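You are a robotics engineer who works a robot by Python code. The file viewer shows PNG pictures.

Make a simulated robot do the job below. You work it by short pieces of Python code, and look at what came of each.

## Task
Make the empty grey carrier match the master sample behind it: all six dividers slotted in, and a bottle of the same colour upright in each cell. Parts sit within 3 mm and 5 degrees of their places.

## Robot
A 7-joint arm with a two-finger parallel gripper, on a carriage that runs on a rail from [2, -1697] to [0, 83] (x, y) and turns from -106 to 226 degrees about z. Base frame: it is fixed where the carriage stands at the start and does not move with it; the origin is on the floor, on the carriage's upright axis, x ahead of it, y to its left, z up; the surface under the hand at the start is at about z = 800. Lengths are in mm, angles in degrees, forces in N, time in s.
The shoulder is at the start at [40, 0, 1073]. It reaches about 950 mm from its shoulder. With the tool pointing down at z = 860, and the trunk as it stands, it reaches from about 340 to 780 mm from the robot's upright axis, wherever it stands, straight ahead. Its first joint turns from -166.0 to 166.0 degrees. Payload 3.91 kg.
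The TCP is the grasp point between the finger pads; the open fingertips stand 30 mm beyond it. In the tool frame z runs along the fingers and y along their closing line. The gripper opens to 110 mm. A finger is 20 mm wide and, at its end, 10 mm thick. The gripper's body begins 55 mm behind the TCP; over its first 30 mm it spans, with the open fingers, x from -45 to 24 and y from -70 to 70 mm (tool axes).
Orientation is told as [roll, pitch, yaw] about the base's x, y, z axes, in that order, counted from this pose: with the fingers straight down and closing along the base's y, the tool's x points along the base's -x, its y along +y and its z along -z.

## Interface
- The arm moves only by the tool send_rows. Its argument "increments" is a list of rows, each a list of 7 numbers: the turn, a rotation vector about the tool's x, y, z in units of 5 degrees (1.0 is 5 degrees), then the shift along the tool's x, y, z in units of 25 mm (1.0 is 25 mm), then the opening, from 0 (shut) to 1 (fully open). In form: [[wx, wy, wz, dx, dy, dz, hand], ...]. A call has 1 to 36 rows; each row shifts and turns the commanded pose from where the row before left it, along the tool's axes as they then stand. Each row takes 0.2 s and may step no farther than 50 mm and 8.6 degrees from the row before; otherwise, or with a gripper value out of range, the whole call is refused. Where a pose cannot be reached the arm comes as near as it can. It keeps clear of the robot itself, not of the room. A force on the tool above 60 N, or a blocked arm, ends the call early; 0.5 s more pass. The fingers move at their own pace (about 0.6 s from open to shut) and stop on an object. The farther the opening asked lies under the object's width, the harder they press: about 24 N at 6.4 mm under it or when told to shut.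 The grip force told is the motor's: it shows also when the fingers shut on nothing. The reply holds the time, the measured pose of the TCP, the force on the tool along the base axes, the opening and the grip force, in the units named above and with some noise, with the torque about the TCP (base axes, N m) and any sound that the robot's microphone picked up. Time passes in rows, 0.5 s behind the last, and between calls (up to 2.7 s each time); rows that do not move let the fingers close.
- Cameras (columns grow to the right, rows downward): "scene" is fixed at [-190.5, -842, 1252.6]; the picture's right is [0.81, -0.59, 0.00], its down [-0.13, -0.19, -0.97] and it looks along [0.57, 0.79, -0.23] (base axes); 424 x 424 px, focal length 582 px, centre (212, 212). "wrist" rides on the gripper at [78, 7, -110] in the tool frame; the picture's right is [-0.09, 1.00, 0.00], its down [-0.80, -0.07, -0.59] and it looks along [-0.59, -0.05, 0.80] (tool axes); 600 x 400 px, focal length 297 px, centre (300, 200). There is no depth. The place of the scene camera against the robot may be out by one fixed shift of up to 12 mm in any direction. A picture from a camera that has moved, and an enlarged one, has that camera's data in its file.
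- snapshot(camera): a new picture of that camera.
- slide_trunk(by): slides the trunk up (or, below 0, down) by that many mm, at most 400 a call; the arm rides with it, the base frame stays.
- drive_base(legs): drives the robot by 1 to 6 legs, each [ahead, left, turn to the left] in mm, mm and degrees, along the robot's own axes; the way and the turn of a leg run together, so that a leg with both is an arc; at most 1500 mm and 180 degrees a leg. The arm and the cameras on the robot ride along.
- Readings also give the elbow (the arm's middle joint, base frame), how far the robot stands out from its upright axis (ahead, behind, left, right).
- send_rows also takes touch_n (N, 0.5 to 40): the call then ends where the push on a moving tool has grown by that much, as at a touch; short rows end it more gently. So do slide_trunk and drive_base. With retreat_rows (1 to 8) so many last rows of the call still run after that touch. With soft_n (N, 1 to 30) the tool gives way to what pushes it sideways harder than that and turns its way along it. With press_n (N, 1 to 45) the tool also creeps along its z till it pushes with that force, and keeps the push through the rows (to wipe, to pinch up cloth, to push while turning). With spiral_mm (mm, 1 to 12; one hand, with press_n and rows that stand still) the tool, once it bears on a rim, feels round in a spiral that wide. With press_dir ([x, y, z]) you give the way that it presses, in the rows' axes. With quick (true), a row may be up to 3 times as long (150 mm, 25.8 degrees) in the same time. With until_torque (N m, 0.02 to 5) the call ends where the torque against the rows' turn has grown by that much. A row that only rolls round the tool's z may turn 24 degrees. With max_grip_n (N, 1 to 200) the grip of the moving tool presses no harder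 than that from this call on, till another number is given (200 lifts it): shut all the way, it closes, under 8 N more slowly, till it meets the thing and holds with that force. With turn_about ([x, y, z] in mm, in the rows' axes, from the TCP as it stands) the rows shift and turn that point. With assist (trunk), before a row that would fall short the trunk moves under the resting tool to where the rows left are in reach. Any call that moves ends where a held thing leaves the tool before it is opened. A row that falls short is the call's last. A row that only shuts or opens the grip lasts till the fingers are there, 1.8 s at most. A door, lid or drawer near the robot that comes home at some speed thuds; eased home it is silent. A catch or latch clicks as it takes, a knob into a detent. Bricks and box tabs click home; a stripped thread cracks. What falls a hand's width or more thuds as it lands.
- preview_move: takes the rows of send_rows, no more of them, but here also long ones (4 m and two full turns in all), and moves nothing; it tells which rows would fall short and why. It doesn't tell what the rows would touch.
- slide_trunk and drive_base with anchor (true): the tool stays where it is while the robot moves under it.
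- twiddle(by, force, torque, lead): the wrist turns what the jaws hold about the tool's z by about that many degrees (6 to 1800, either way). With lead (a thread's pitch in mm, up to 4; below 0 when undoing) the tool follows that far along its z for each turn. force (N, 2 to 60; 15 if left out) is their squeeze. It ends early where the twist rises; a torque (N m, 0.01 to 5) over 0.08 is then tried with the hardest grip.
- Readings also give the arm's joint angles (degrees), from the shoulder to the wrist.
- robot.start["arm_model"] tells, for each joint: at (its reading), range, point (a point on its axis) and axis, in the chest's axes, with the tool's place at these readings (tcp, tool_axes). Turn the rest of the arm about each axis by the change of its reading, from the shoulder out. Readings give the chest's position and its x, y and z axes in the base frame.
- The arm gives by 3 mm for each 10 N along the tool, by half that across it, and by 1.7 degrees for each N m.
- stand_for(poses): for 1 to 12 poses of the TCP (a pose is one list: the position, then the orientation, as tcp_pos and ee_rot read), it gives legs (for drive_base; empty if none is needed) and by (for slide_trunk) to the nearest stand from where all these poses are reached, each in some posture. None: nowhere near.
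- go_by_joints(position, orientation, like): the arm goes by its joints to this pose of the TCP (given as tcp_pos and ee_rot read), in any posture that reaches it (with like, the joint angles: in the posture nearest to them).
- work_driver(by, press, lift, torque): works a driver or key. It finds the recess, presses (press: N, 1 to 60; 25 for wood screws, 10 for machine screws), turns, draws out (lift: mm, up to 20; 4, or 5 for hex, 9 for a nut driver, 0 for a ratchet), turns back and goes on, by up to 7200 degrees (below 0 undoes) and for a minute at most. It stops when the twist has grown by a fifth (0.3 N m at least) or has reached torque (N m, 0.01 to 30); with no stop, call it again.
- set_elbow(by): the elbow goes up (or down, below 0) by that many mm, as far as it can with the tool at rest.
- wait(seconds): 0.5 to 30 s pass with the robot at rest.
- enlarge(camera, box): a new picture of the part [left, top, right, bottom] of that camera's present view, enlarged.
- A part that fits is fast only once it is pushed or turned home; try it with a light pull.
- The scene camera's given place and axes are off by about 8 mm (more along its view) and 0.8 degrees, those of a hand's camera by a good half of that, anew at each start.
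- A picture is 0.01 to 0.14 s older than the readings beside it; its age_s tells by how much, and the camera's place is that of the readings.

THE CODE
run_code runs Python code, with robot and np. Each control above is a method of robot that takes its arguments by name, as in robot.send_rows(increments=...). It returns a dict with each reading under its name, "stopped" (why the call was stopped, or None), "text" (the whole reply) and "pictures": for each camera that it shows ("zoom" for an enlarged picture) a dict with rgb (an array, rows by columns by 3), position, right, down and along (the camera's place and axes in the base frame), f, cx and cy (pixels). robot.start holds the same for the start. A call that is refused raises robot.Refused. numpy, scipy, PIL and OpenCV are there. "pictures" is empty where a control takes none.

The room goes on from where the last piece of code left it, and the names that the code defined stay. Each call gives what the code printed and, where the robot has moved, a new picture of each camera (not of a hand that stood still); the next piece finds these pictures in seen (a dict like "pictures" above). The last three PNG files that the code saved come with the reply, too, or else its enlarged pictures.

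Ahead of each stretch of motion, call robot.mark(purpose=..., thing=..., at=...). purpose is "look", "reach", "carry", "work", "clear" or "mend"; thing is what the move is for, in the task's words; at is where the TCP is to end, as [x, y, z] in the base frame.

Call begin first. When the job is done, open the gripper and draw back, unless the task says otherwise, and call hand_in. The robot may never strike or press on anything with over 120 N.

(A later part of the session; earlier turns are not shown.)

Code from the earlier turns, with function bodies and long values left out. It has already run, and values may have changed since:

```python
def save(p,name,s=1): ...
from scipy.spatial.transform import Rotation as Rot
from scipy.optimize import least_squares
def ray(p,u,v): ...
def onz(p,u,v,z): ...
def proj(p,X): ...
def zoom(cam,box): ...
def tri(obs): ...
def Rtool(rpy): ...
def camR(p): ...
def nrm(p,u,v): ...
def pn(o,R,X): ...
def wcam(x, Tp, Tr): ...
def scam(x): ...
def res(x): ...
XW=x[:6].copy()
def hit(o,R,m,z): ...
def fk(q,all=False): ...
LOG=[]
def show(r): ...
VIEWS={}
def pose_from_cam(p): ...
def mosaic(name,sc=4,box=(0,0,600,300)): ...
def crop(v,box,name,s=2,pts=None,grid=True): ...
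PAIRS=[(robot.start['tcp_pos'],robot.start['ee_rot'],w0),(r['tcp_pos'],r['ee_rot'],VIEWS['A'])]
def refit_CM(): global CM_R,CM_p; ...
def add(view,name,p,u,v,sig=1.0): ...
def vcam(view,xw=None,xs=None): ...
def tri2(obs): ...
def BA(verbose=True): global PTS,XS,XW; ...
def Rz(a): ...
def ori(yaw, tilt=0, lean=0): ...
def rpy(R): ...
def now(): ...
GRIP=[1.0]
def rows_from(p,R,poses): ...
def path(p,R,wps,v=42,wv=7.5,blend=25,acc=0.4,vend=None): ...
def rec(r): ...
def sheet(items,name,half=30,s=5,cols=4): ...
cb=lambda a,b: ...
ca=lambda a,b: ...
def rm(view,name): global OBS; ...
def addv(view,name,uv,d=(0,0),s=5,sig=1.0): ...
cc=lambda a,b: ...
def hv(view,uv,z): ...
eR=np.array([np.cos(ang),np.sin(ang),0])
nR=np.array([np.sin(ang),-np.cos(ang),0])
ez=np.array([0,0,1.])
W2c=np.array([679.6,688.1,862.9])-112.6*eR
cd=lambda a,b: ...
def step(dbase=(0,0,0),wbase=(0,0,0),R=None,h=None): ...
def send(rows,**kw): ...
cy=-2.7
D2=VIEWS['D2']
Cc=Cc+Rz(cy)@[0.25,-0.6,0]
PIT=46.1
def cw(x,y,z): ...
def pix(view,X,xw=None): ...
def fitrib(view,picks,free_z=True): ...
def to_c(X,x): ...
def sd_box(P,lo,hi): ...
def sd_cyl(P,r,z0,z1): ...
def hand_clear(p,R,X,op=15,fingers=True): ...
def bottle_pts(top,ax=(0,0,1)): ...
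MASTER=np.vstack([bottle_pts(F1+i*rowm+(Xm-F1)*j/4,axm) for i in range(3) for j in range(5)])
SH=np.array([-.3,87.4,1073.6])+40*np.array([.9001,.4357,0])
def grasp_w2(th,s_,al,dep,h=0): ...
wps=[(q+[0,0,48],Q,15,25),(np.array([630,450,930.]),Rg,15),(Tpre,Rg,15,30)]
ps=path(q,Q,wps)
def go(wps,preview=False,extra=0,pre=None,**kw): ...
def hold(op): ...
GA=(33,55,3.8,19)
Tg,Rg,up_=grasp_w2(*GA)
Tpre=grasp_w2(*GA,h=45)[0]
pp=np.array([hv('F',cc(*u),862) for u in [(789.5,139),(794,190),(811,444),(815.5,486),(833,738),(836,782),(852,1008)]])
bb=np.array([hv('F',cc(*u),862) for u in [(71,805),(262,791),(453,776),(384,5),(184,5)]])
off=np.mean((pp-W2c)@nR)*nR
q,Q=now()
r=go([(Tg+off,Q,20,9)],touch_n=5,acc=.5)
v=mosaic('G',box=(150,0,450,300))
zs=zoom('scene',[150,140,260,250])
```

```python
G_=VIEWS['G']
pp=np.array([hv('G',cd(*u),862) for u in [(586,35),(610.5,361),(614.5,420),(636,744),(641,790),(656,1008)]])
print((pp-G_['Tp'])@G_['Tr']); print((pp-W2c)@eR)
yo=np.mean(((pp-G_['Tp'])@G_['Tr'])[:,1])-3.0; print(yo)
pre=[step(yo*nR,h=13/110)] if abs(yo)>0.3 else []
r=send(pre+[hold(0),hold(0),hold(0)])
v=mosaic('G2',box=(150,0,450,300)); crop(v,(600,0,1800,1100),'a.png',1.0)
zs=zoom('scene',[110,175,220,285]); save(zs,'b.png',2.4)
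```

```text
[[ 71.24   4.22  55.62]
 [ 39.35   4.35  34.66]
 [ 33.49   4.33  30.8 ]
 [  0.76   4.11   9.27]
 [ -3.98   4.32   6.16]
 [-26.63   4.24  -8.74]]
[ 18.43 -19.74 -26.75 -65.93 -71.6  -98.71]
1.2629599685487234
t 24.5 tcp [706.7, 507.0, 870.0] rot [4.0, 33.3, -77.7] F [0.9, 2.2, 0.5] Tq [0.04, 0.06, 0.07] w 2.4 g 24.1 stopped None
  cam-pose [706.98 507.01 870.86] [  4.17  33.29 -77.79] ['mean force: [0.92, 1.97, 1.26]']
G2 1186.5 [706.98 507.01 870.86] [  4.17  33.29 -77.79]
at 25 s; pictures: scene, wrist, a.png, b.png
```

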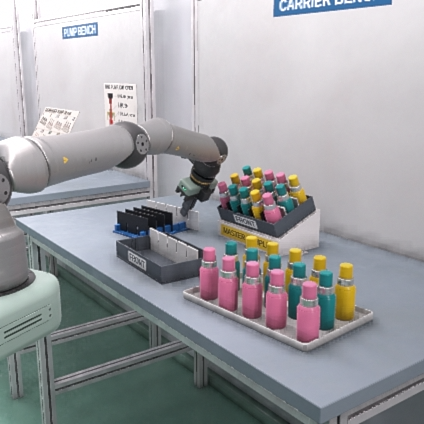

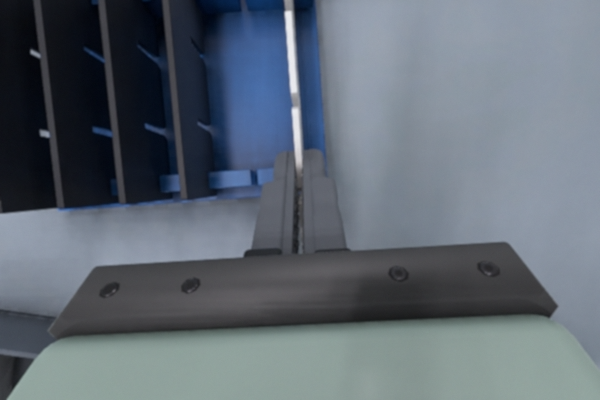

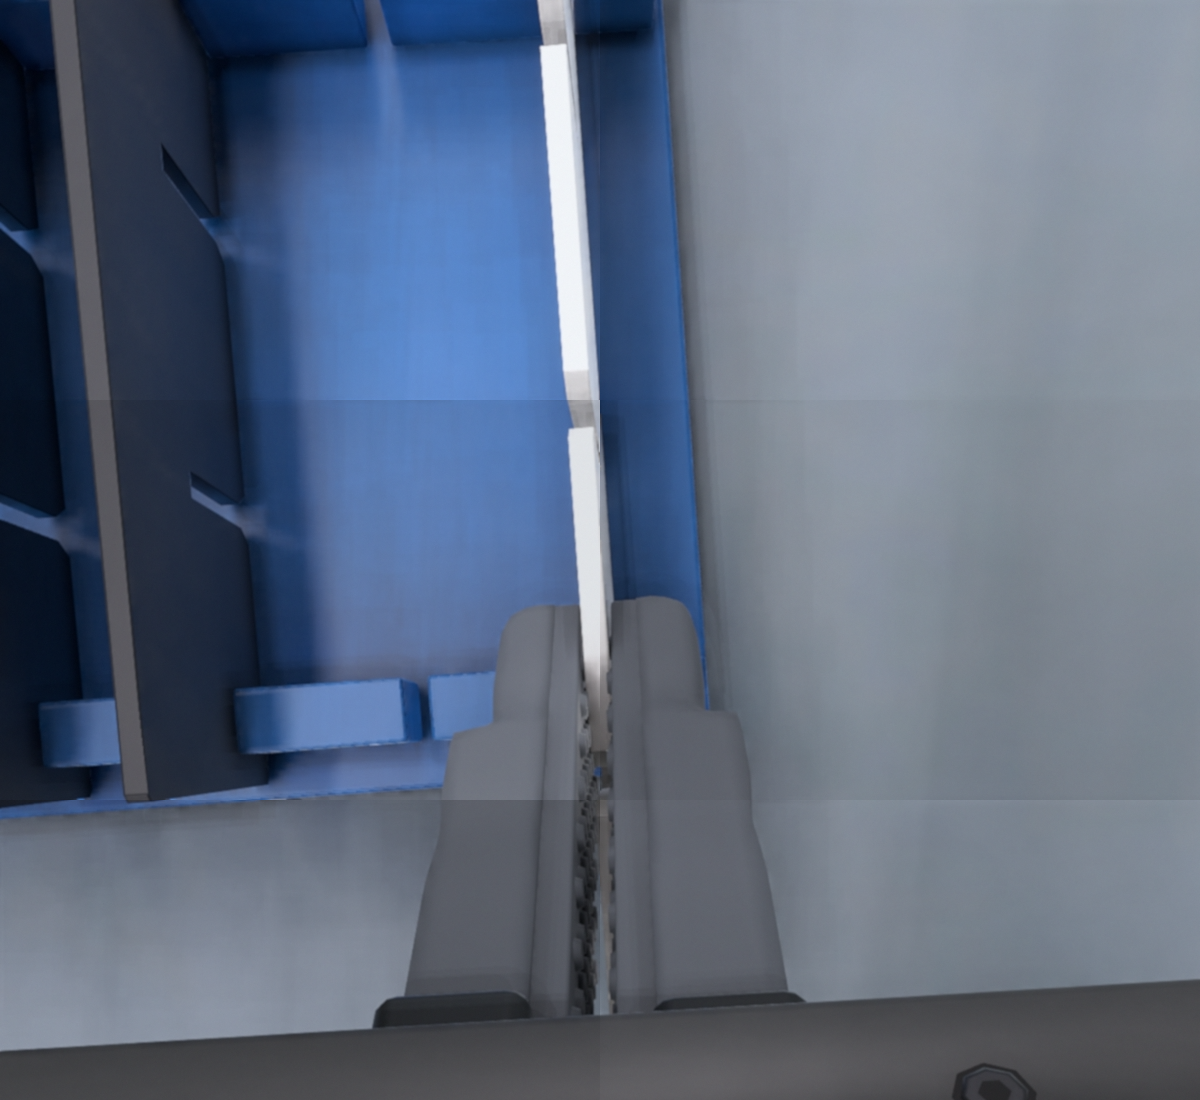

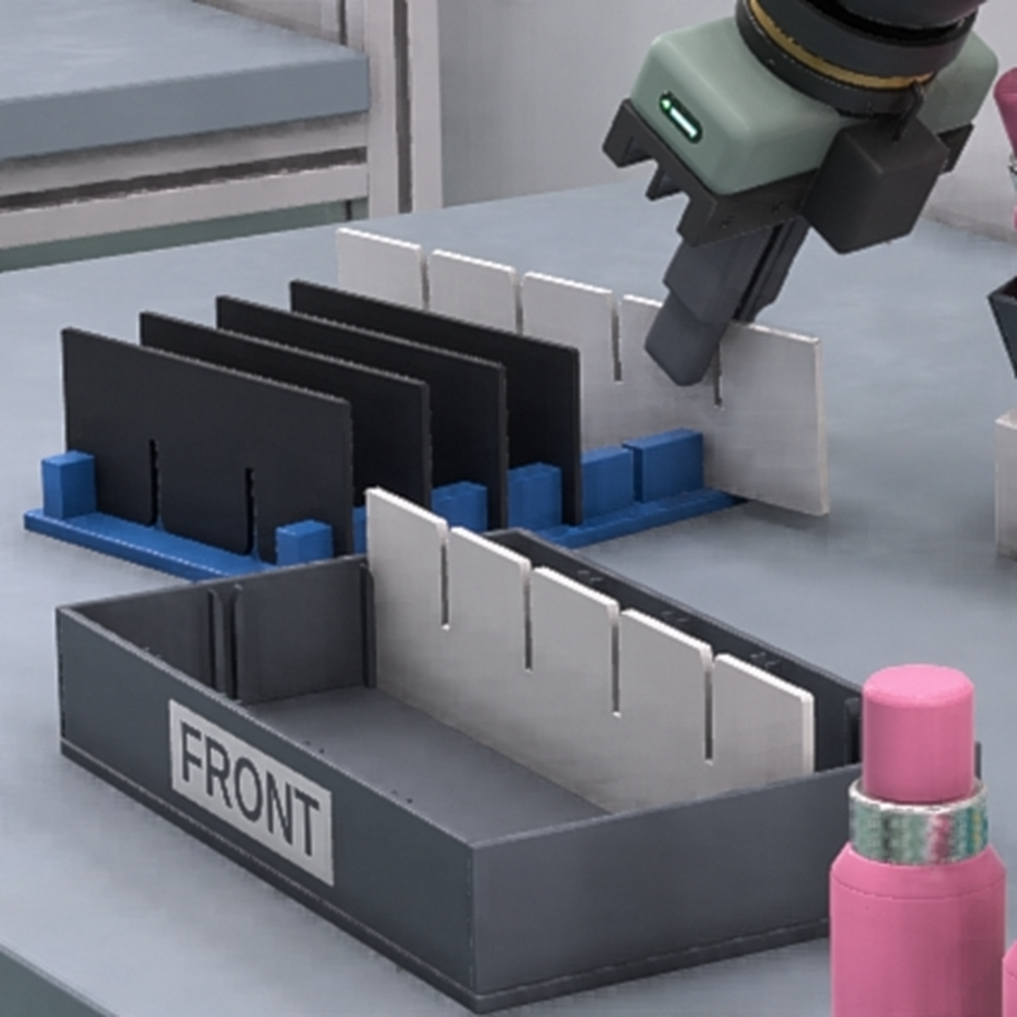

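```python
G2=VIEWS['G2']
def inhand_white(view,uvs,alongs,dirt0):
    """top-edge points with known places along the plate -> centre/top in tool frame (plate in y=0)"""
    o,R=wcam(XW,np.zeros(3),np.eye(3)); v=VIEWS[view]
    def f(x):
        a=x[2]; d=np.array([np.cos(a),0,np.sin(a)]); c=np.array([x[0],x[3],x[1]])
        return np.r_[np.concatenate([pn(o,R,c+s_*d)*v['f']+[v['cx'],v['cy']]-u for s_,u in zip(alongs,uvs)]),(a-np.arctan2(dirt0[2],dirt0[0]))/np.radians(.15)]
    S=least_squares(f,[30,30,np.arctan2(dirt0[2],dirt0[0]),0]); x=S.x; print('inhand',x[[0,3,1]],np.degrees(x[2]),S.fun.round(1))
    return np.array([x[0],x[3],x[1]]),np.array([np.cos(x[2]),0,np.sin(x[2])])
inhand_white('D2',[cd(*u) for u in [(552,10),(570.5,305),(575.5,365),(595,675)]],[1.5*PIT-3.8,.5*PIT+3.8,.5*PIT-3.8,-.5*PIT+3.8],D2['Tr'].T@eR)
HP,dirt=inhand_white('G2',[cd(*u) for u in [(553.5,45),(575.5,371),(581,428),(600,751)]],[.5*PIT-3.8,-.5*PIT+3.8,-.5*PIT-3.8,-1.5*PIT+3.8],G2['Tr'].T@eR)
print(G2['Tp']+G2['Tr']@HP)
q,Q=now(); upv=np.cross(Q[:,1],eR); upv*=np.sign(upv[2]); print(upv)
Rp=ori(-92.7,np.degrees(np.arctan2(dirt[2],dirt[0])))
Th=cw(-PIT/2-0.5,0,841+7+56)-Rp@HP
robot.mark(purpose='carry',thing='second white long divider',at=(Th-[0,0,44]).tolist())
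r=send([step(upv*d,R=Q) for d in (2,4,5,5,5,5)],touch_n=8)
if r['stopped'] is None:
    q,Q=now(); up=q+upv*46; mid=Th.copy(); mid[2]=up[2]
    wps=[(up,Q,0,25),(mid+[4,8,0],Rp,0,42),(Th,Rp,0,16)]
    ps=path(q,Q,wps,blend=16); print(min(min(hand_clear(a,b,MASTER).values()) for a,b,c in ps))
    for a,b,c in ps: print([np.round(Rz(cy).T@(a+b@(HP+s_*dirt+56*np.cross(dirt,[0,1,0]))-np.r_[Cc[:2],0])) for s_ in (-114,114)])
zs=zoom('scene',[110,175,220,285]); save(zs,'b.png',2.4)
```

```text
inhand [23.63 -0.08 25.22] 40.125997422867904 [-1.1 -0.5  0.5  0.7 -0.5  0.4  1.  -0.6  0.4]
inhand [54.62  0.02 45.76] 33.51832687211352 [-1.9 -1.2 -0.1 -1.4 -1.   4.9  3.1 -2.3  1.1]
[695.3  576.83 862.68]
[-0.06 -0.01  1.  ]
t 26.1 tcp [707.0, 506.1, 895.1] rot [4.3, 33.1, -77.8] F [0.3, 0.2, -0.7] Tq [-0.01, -0.01, -0.03] w 2.4 g 24.5 stopped None
  cam-pose [707.28 506.8  895.56] [  4.3   33.22 -77.77] []
23.7
[array([214., 185., 842.]), array([165., 408., 841.])]
[array([213., 185., 862.]), array([163., 408., 861.])]
[array([202., 173., 878.]), array([155., 396., 877.])]
[array([176., 139., 878.]), array([134., 363., 877.])]
[array([149., 105., 878.]), array([113., 330., 877.])]
[array([122.,  71., 878.]), array([ 91., 297., 877.])]
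[array([ 95.,  38., 878.]), array([ 70., 264., 877.])]
[array([ 68.,   4., 878.]), array([ 49., 231., 878.])]
[array([ 41., -30., 877.]), array([ 28., 198., 878.])]
[array([ 14., -63., 877.]), array([  7., 165., 878.])]
[array([-12., -96., 877.]), array([-14., 132., 877.])]
[array([ -21., -109.,  866.]), array([-21., 119., 866.])]
[array([ -23., -112.,  854.]), array([-23., 116., 854.])]
[array([ -24., -114.,  848.]), array([-24., 114., 848.])]
at 26 s; pictures: scene, wrist, b.png
```

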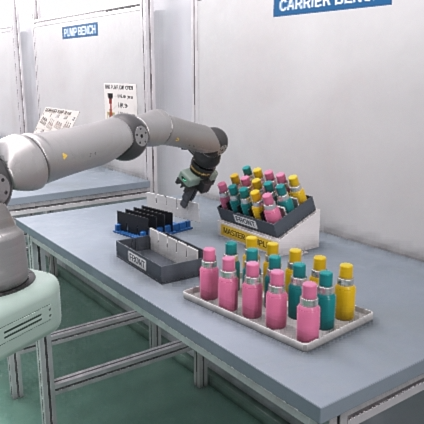

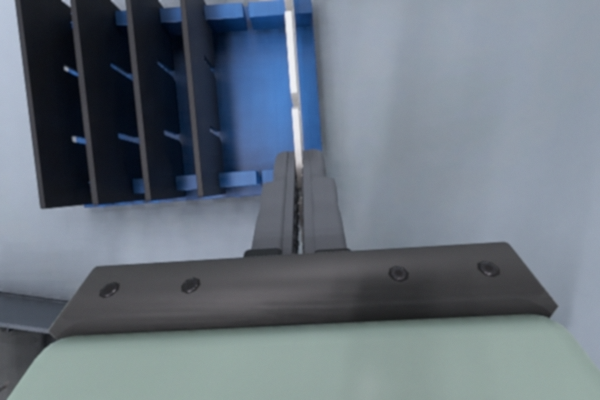

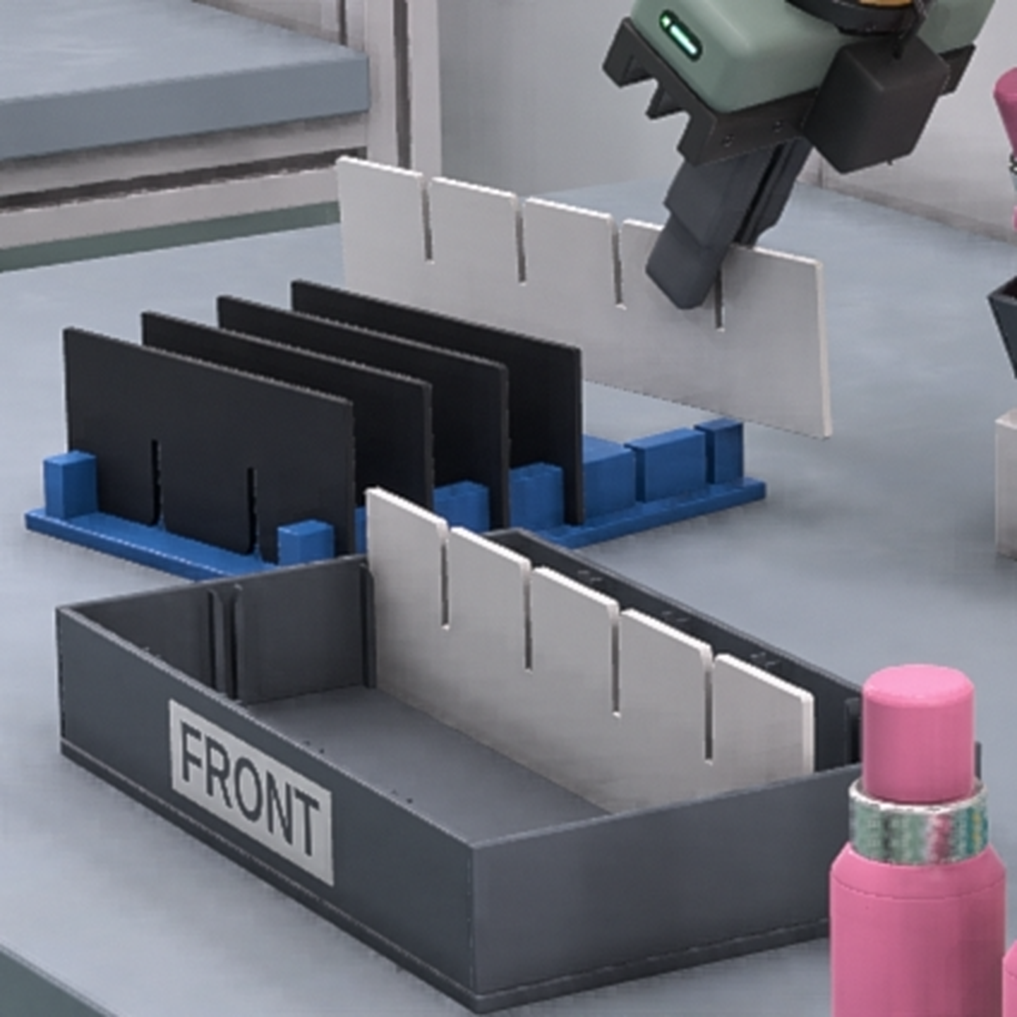

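```python
r=go(wps,blend=16)
v=mosaic('H'); crop(v,(400,0,2000,1100),'a.png',0.85)
zs=zoom('scene',[120,200,205,285]); save(zs,'b.png',2.4)
```

```text
t 29.3 tcp [469.3, 218.5, 910.5] rot [0.1, 33.5, -92.8] F [-0.5, 0.1, 0.0] Tq [-0.02, 0.0, -0.02] w 2.4 g 24.4 stopped None
  rows 14 cam-pose [468.14 218.16 911.7 ] [  0.12  33.61 -92.72] err [-0.38 -1.62 -0.29] [ 0.08 -0.1  -0.09] []
H 1186.5 [468.14 218.16 911.7 ] [  0.12  33.61 -92.72]
at 29 s; pictures: scene, wrist, a.png, b.png
```

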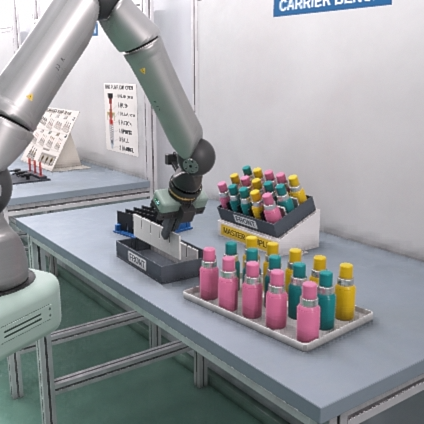

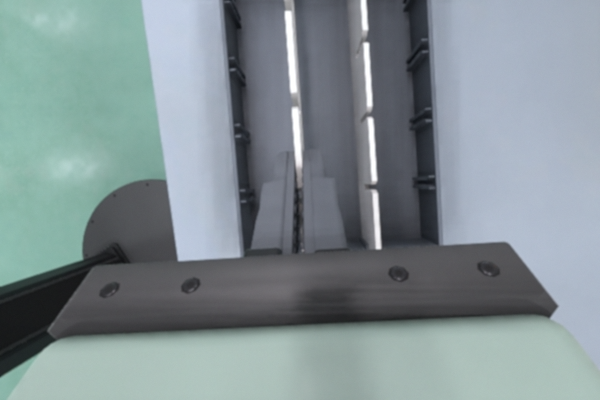

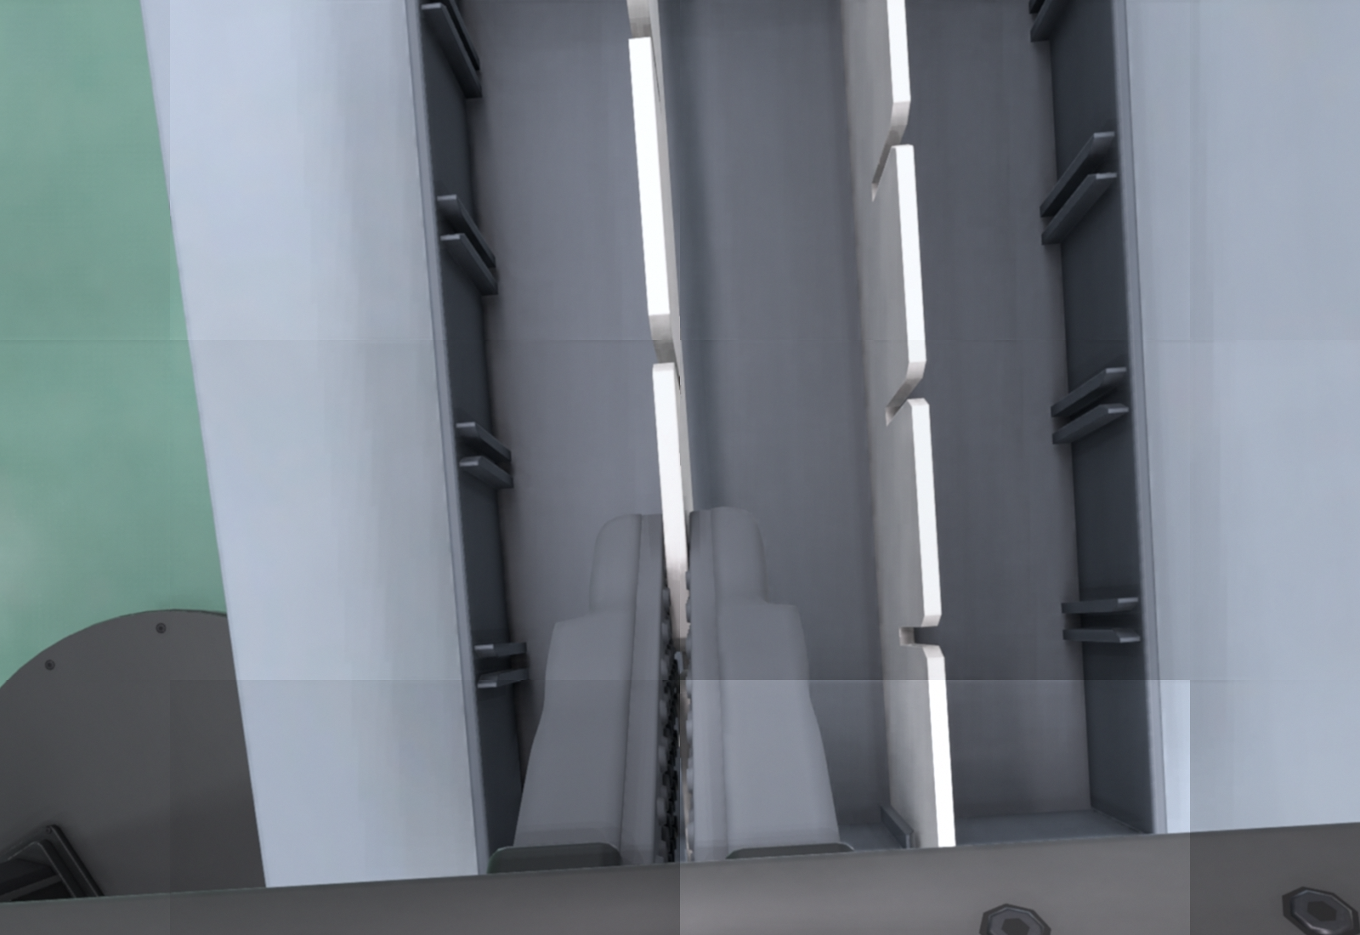

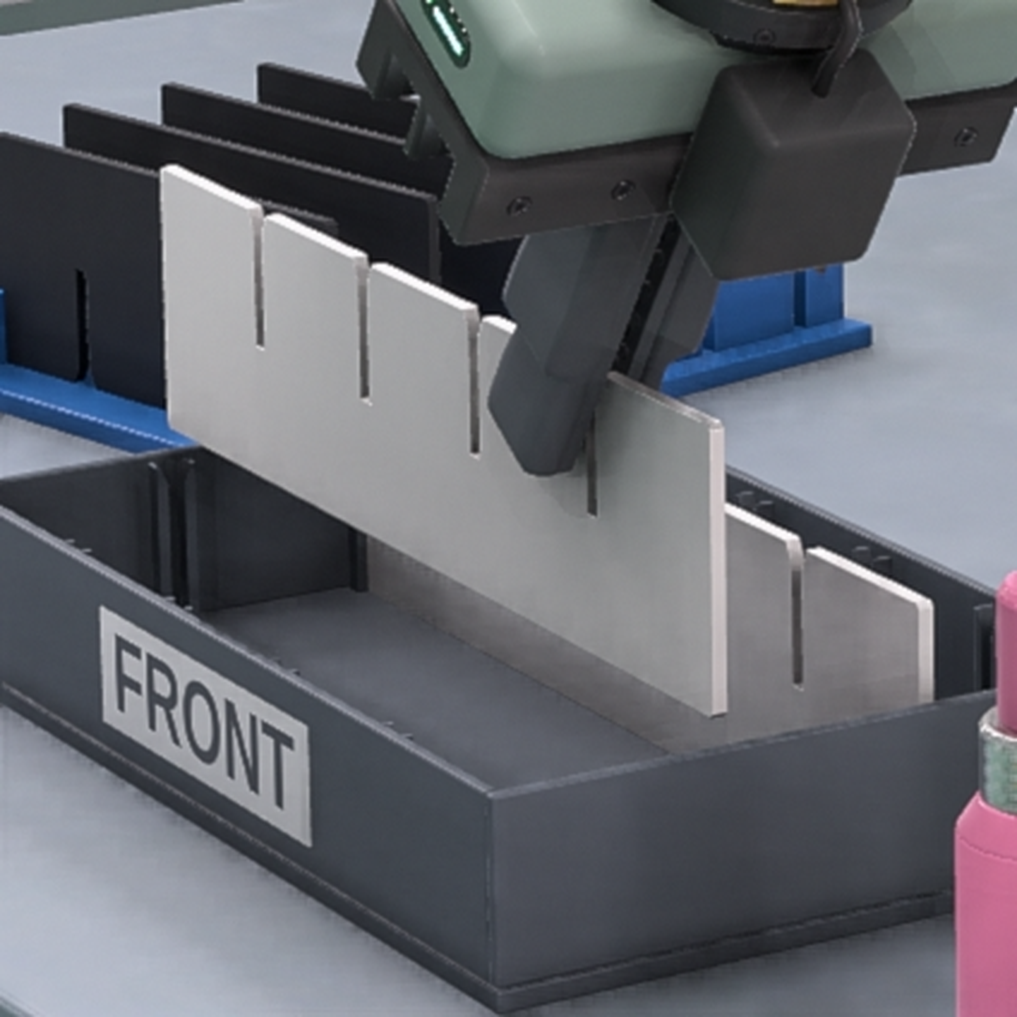

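```python
H=VIEWS['H']; ch=lambda a,b:np.array([400+a/.85,b/.85])
pk=dict(f01=(432,6),f10=(446.5,199),f11=(449.5,236.5),f20=(465.5,426),f21=(468.5,462),f30=(484,649),f31=(487,685),b10=(1103,134),b11=(1105.5,175.5),b20=(1115.5,370),b21=(1118,410),b30=(1127.5,600.5),b31=(1130,639))
pk={k:ch(*u) for k,u in pk.items()}
sheet([(H,u,k) for k,u in pk.items()],'a.png',half=20,s=6,cols=5)
xH,WH=fitrib('H',pk)
HP,dirt=inhand_white('H',[ch(*u) for u in [(639.5,38),(659,314.5),(664,363.5)]],[.5*PIT-3.8,-.5*PIT+3.8,-.5*PIT-3.8],G2['Tr'].T@eR)
dn=np.cross(dirt,[0,1,0])
for a in (-113.5,0,113.5): print(a,to_c(H['Tp']+H['Tr']@(HP+a*dirt+56*dn),xH))
print('first white:',[to_c(hv('H',ch(*u),860.5+xH[2]),xH) for u in [(901,102),(904,145.5),(917,361),(920,403),(932,614),(936,657),(947,845)]])
# scene check of level
o,R=vcam('S'); 
for a,u in ((113.7,(166,430)),(-113.7,(712,717))):
    X=H['Tp']+H['Tr']@(HP+a*dirt+56*dn-[0,1.5,0]); print((pn(o,R,X)*zs['f']+[zs['cx'],zs['cy']])*2.4,u)
```

```text
carrier as seen: shift [-1.97 -1.34  1.73 -0.05] res [-1.6 -0.1  0.1 -0.4  0.3  0.5 -0.1 -0.3  0.1  1.4 -0.1 -1.  -0.1 -0.2  0.4  2.  -0.1 -0.2  0.3  0.7 -0.3 -0.7  0.5  0.1 -0.1 -0.5]
inhand [54.32  0.02 47.77] 33.337141744481656 [ 0.   0.4  0.6 -2.7 -0.7  2.3 -0.1]
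-113.5 [ -21.73 -112.68  843.71]
0 [-21.66   0.82 844.25]
113.5 [-21.58 114.32 844.78]
first white: [array([ 22.63,  26.94, 860.5 ]), array([ 22.69,  19.28, 860.5 ]), array([ 22.62, -19.07, 860.5 ]), array([ 22.7 , -26.64, 860.5 ]), array([ 22.5 , -65.08, 860.5 ]), array([ 22.75, -73.03, 860.5 ]), array([  22.63, -108.06,  860.5 ])]
[165.69 432.32] (166, 430)
[712.11 724.2 ] (712, 717)
at 29 s; pictures: a.png
```

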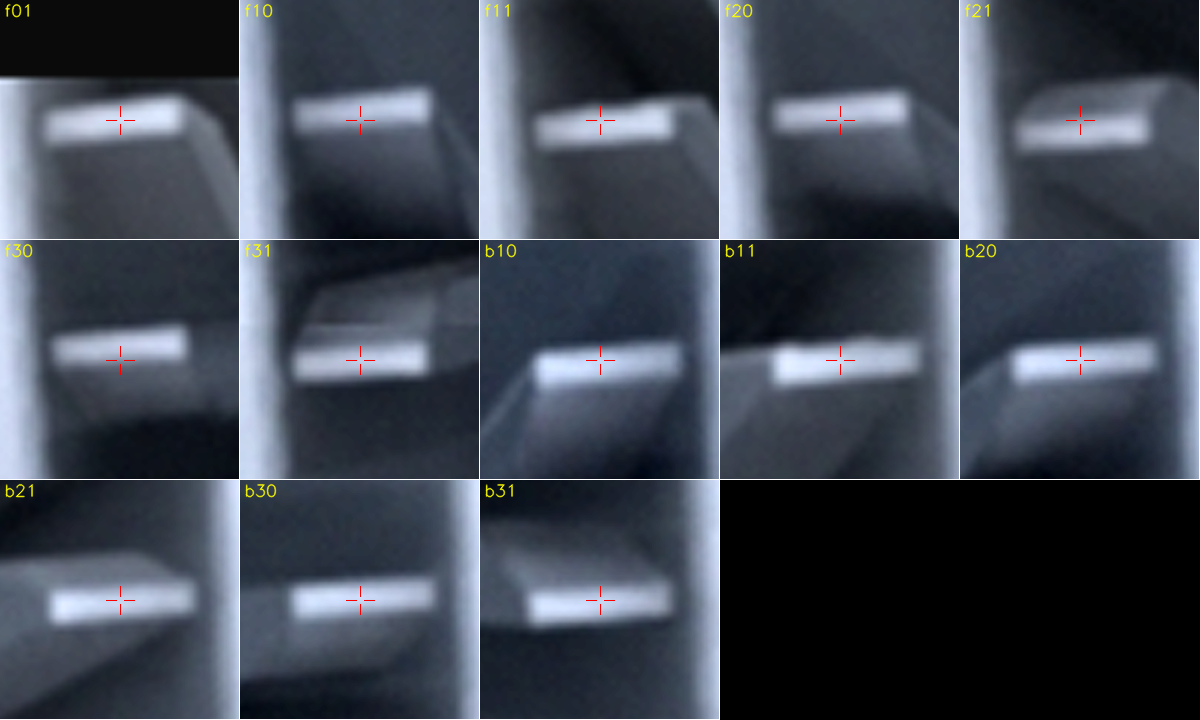

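```python
q,Q=now()
d=Rz(cy)@[-1.2,-0.4,0]
rows=[step(d+[0,0,-0.7],R=Q)]+[step([0,0,-dz],R=Q) for dz in (2,3,3,4,5,5,5,5,4,3,2,2)]
r=send(rows,touch_n=4)
v=mosaic('H2'); crop(v,(400,0,2000,1100),'a.png',0.8)
zs=zoom('scene',[120,200,205,285]); save(zs,'b.png',2.4)
```

```text
t 31.6 tcp [466.7, 217.0, 889.0] rot [0.0, 33.5, -92.7] F [-0.9, 0.4, 0.1] Tq [0.03, -0.01, 0.03] w 2.4 g 24.0 stopped stopped in row 9: the force on the tool changed by as much as was asked; the commanded pose now lies on the row's line, as far along as the tool got
  cam-pose [467.8  218.03 889.21] [  0.1   33.51 -92.8 ] []
H2 1186.5 [467.8  218.03 889.21] [  0.1   33.51 -92.8 ]
at 32 s; pictures: scene, wrist, a.png, b.png
```

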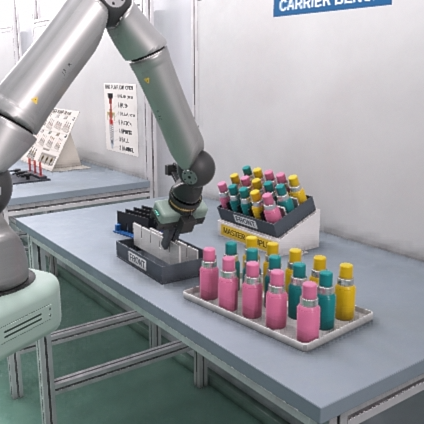

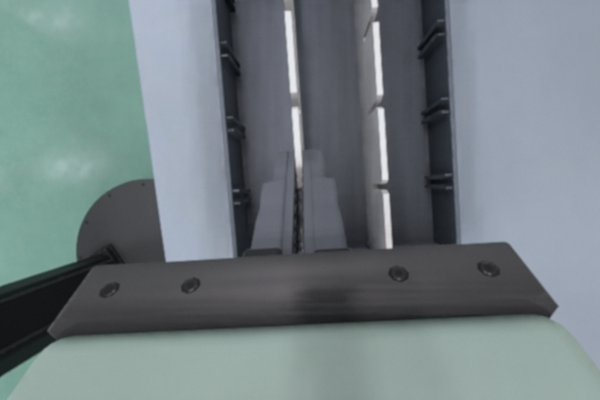

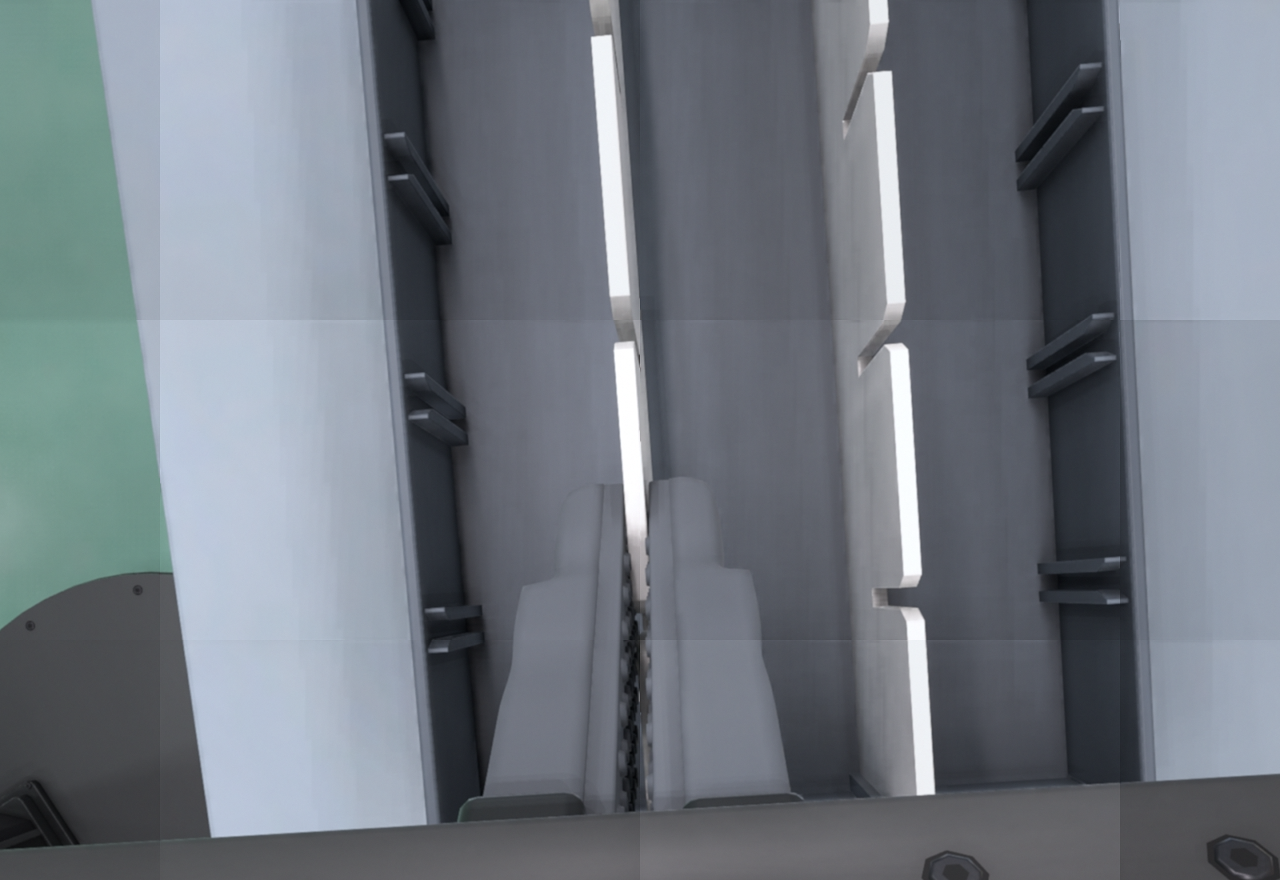

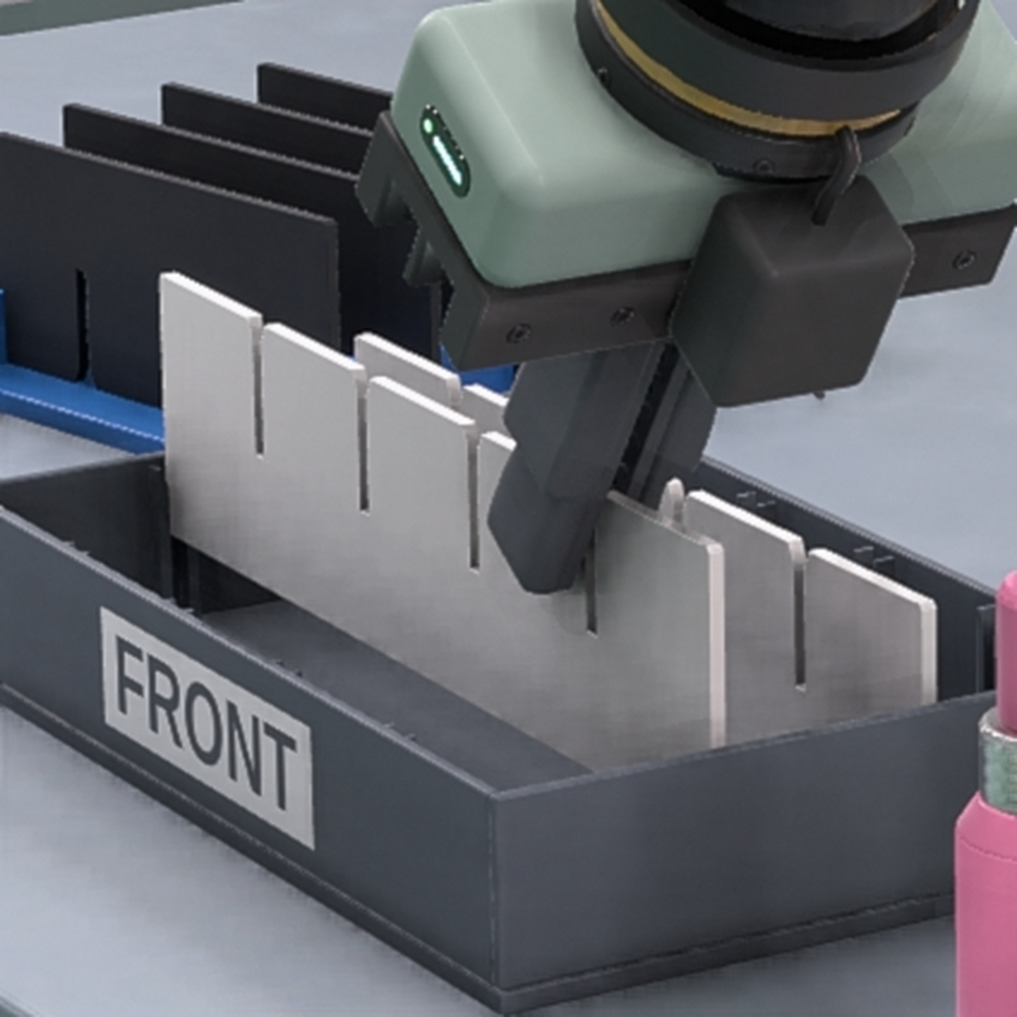

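```python
q,Q=now()
rows=[step([0,0,-dz],R=Q) for dz in (3,4,4,4,3,2,2,2)]
r=send(rows,touch_n=6)
zs=zoom('scene',[120,200,205,285]); save(zs,'b.png',2.4)
```

```text
t 33.8 tcp [467.4, 217.7, 869.2] rot [0.0, 33.3, -92.6] F [-0.2, -0.3, 0.5] Tq [-0.05, 0.01, -0.01] w 2.4 g 24.3 stopped stopped in row 8: the force on the tool changed by as much as was asked; the commanded pose now lies on the row's line, as far along as the tool got
  cam-pose [467.5  218.05 868.83] [  0.01  33.35 -92.69] []
at 34 s; pictures: scene, wrist, b.png
```

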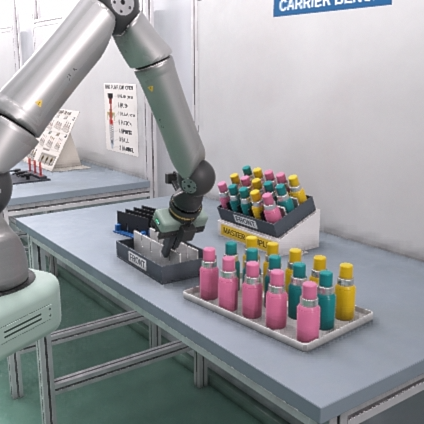

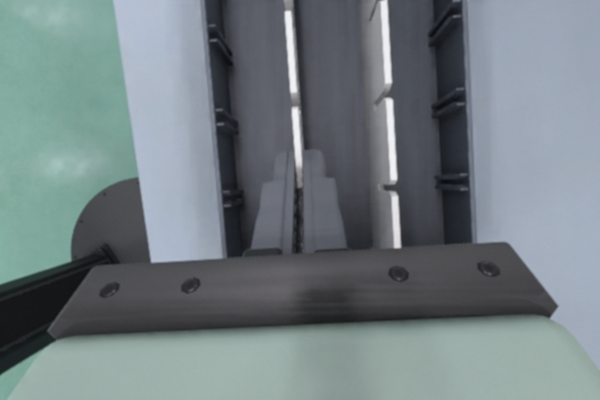

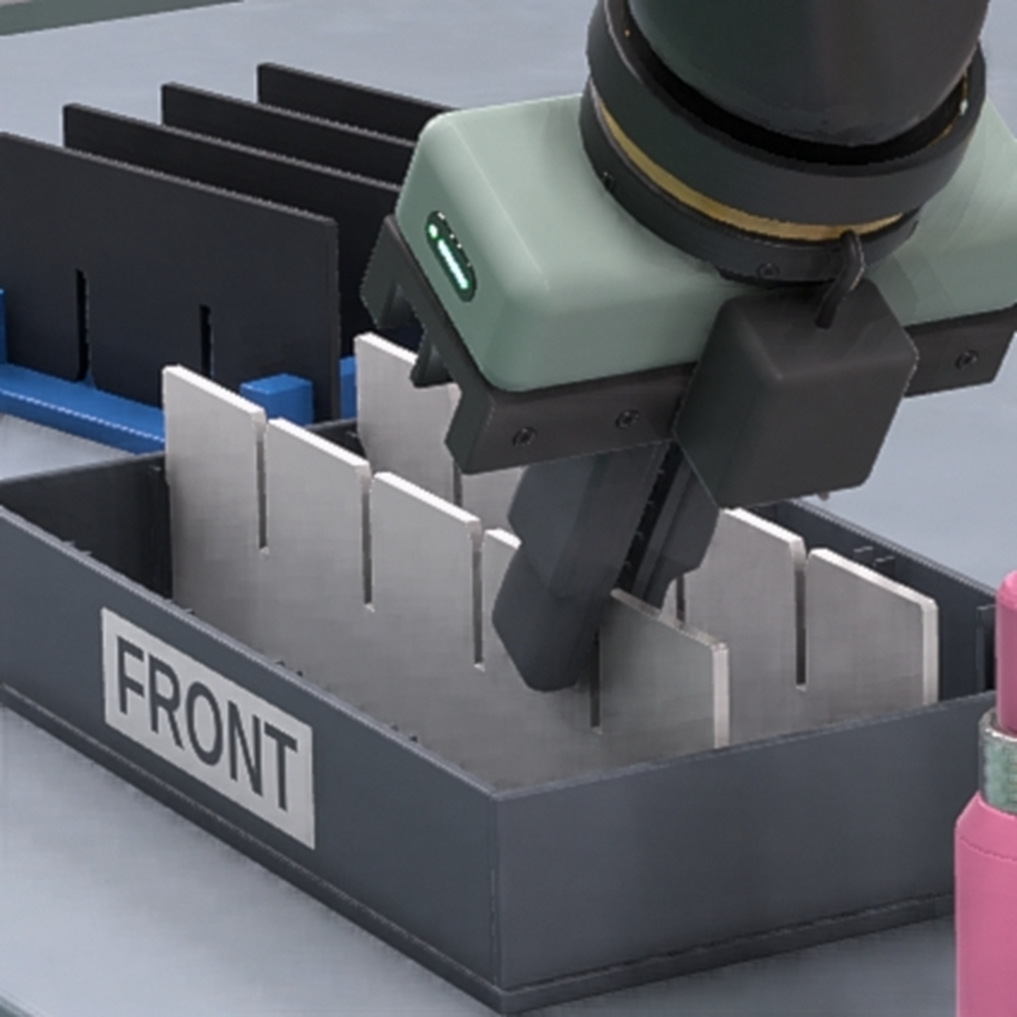

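```python
BC=[W2c-(120-30*i)*nR-0.4*eR+0.6*nR for i in range(4)]
for b in BC: b[2]=862
TB=19
def grasp_b(i):
    Rg=ori(-80.05,TB); G=BC[i]+3*eR-19*ez; return G-30*Rg[:,2],Rg
for i in range(4):
    Tg,Rg=grasp_b(i); print(Tg,np.linalg.norm(Tg-205*Rg[:,2]-SH),hand_clear(Tg,Rg,MASTER,fingers=False))
Tg,Rg=grasp_b(3); q,Q=now()
robot.mark(purpose='clear',thing='second white divider',at=(q+[0,0,45]).tolist())
r=send([hold(17)])
robot.mark(purpose='reach',thing='first black short divider',at=Tg.tolist())
r=go([(q+[0,0,48],Q,17,25),(Tg+[-12,-22,52],Rg,17),(Tg+[0,0,42],Rg,17,25)]); print(r['joint angles'])
v=mosaic('I'); crop(v,(400,0,1700,1100),'a.png',1.0)
zs=zoom('scene',[110,190,210,290]); save(zs,'b.png',2.4)
```

```text
[582.69 549.5  871.37] 674.9869280698595 {'body': 135.5, 'box': 142.4, 'flange': 151.5, 'wrist': 147.4, 'cam': 221.4}
[612.24 554.69 871.37] 702.4549723556447 {'body': 126.3, 'box': 123.7, 'flange': 134.3, 'wrist': 131.2, 'cam': 209.6}
[641.79 559.87 871.37] 730.1223344818001 {'body': 123.0, 'box': 109.4, 'flange': 120.6, 'wrist': 118.6, 'cam': 200.9}
[671.34 565.05 871.37] 757.9671882285785 {'body': 123.0, 'box': 101.7, 'flange': 111.5, 'wrist': 110.0, 'cam': 195.6}
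t 34.4 tcp [468.1, 219.2, 870.8] rot [0.0, 33.3, -92.6] F [0.7, -0.1, 0.5] Tq [0.03, -0.02, 0.04] w 17.5 g 0.1 stopped None
  cam-pose [469.18 219.18 869.04] [ -0.    33.32 -92.71] ['mean force: [-0.02, 0.06, 0.53]']
t 37.7 tcp [660.4, 553.9, 918.8] rot [0.4, 19.2, -79.8] F [0.6, -0.2, -0.1] Tq [0.0, 0.0, 0.02] w 17.5 g 0.0 stopped None
  rows 14 cam-pose [660.81 553.24 919.82] [  0.43  19.21 -79.88] err [-10.53 -11.81   6.45] [ 0.27 -0.37  0.03] []
[-6.1, 84.1, -18.6, 5.8, 36.5, 83.5, 109.1]
I 1186.5 [660.81 553.24 919.82] [  0.43  19.21 -79.88]
at 38 s; pictures: scene, wrist, a.png, b.png
```

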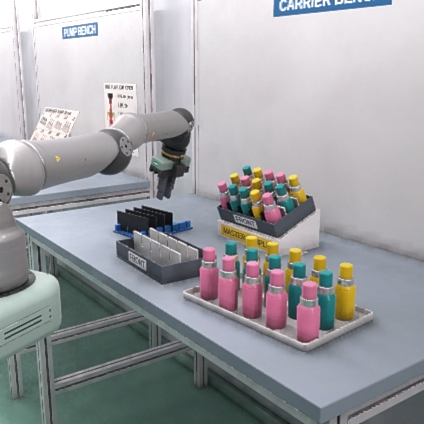

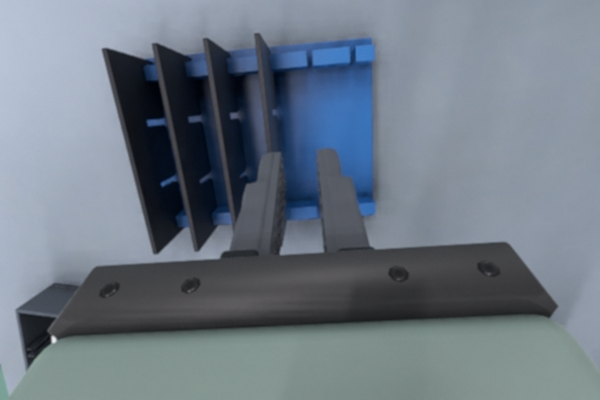

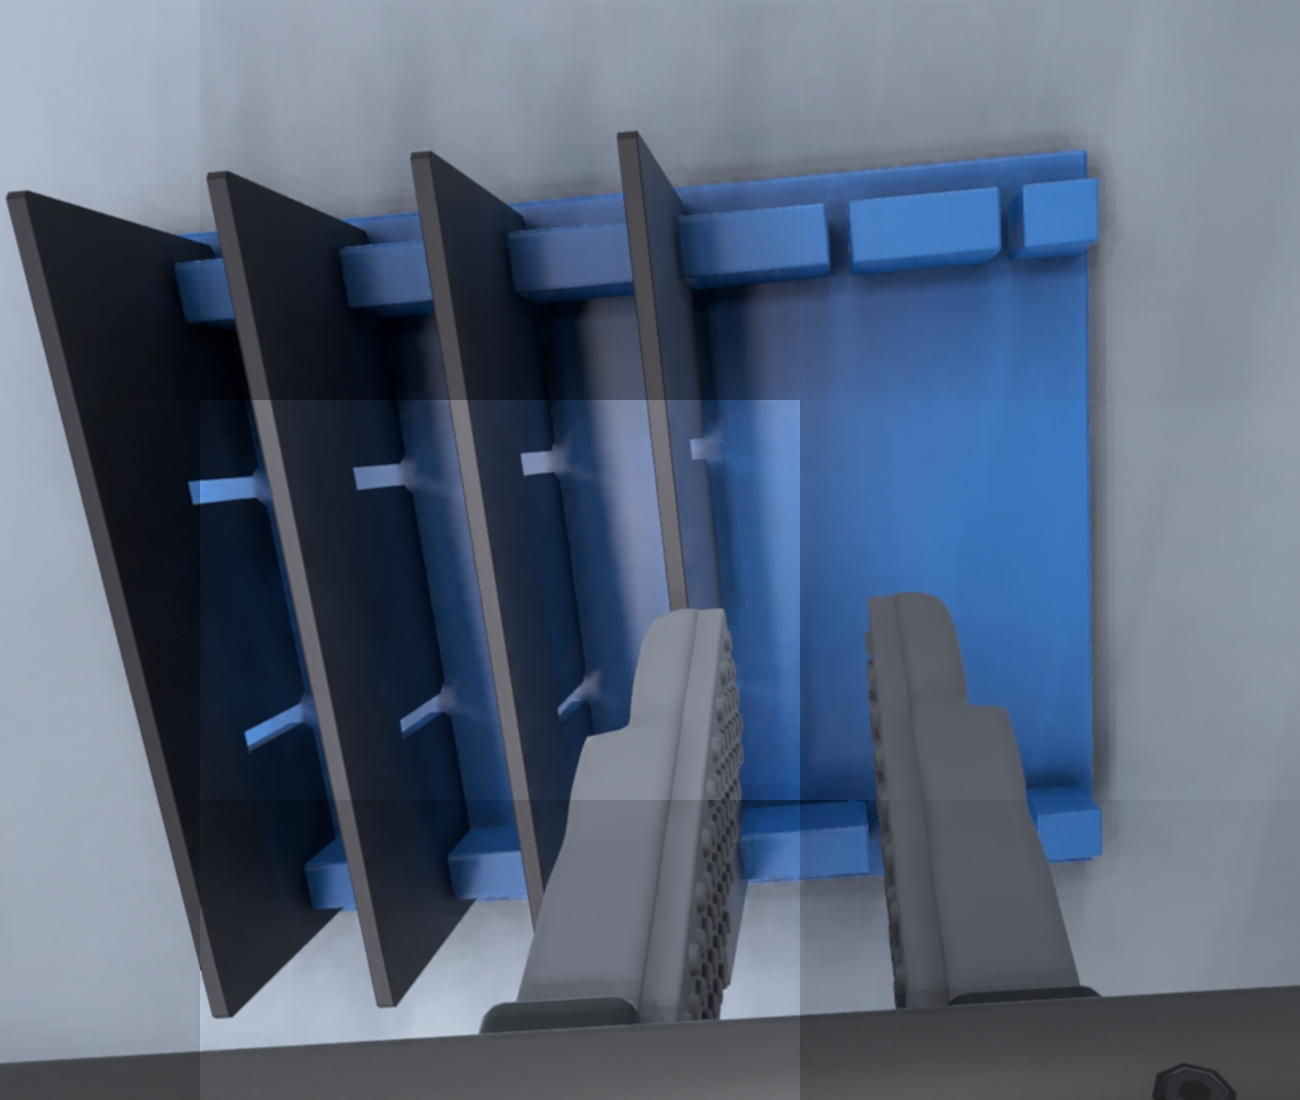

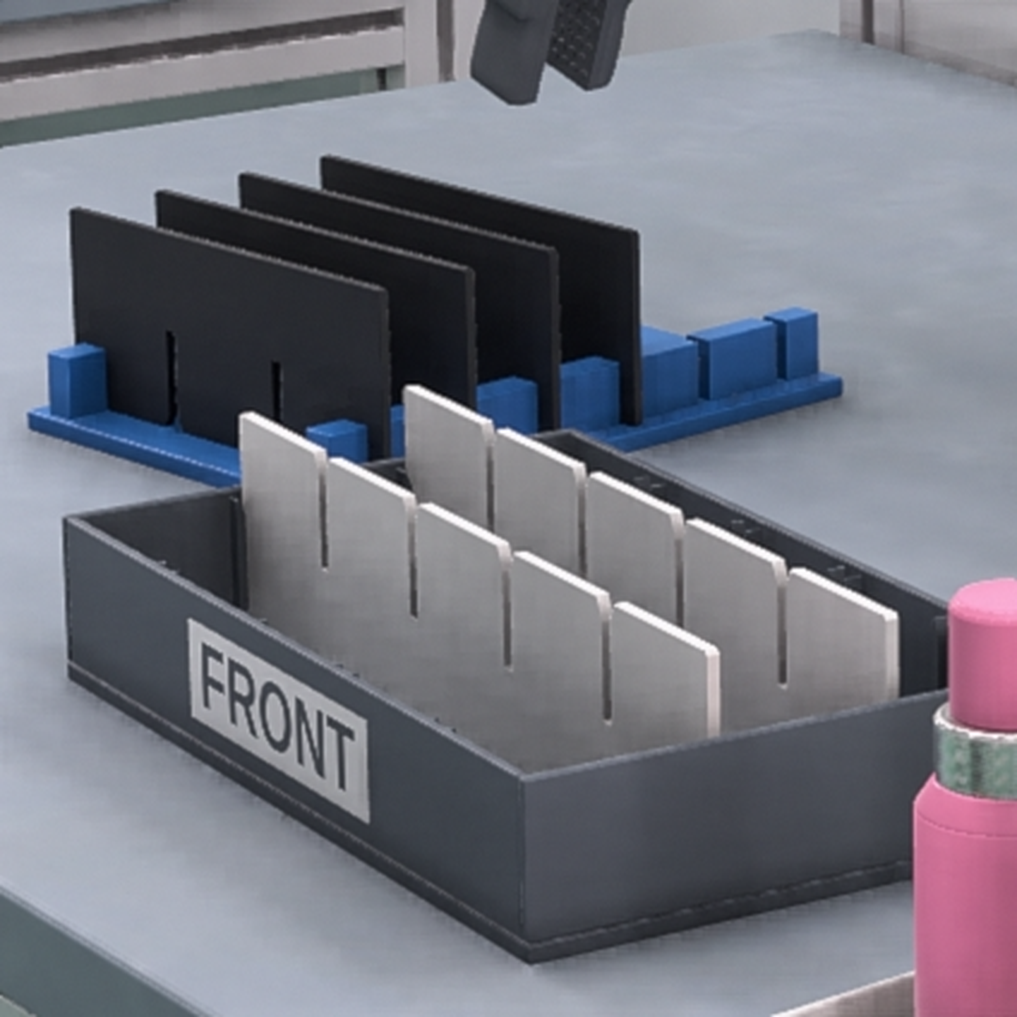

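```python
print(r['text'])
I_=VIEWS['I']
ends=[((18,194),(222,1016)),((217.5,174),(387,1005)),((421.5,154),(537,915)),((628,134),(677,606))]
for a,b in ends:
    Xa,Xb=hv('I',cc(*a),862),hv('I',cc(*b),862); print((Xa-W2c)@nR,(Xa-W2c)@eR,(Xb-W2c)@nR,(Xb-W2c)@eR,np.degrees(np.arctan2(*(Xa-Xb)[[1,0]])))
print(robot.preview_move(increments=[[0,0,0,0,0,0,17/110]])['text'])
```

```text
t: 37.7
tcp_pos: [660.4, 553.9, 918.8]
ee_rot: [0.4, 19.2, -79.8]
wrist_force: [0.6, -0.2, -0.1]
wrist_torque: [0.0, 0.0, 0.02]
width: 17.5
grasp_force: 0.0
joint angles: [-6.1, 84.1, -18.6, 5.8, 36.5, 83.5, 109.1]
elbow: [368.2, 295.6, 1072.9]
out of reach, approached as far as the arm can: row 13 (row 13: the arm is stretched; short by 9.0 mm and 0.0 degrees)
joints allow a turn about the tool's z of: [60.0, -280.0]
trunk travel left (down, up): [-518.0, 72.0]
robot x, y, heading: [-1.2, 87.7, 25.7]
stands out: [853.0, 973.0, 241.0, 1847.0]
chest position: [0.5, 87.0, 1070.8]
chest axes: [[0.9001, 0.4358, 0.0], [-0.4358, 0.9001, 0.0001], [0.0001, -0.0001, 1.0]]
-151.65444070637687 66.22638792303687 -151.8840836297952 -67.89362606107021 99.85189713631777
-121.62925946572611 66.29997426287426 -121.6354376510305 -67.87190409171407 99.9473617128486
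-91.4035622312949 66.31637038604482 -92.19180263027476 -52.62490278552167 99.57029844016517
-61.274497767767386 66.3015987894154 -61.83795043218807 -1.304357058120276 99.47248715714575
every row is in reach
at 38 s; pictures: scene, wrist
```

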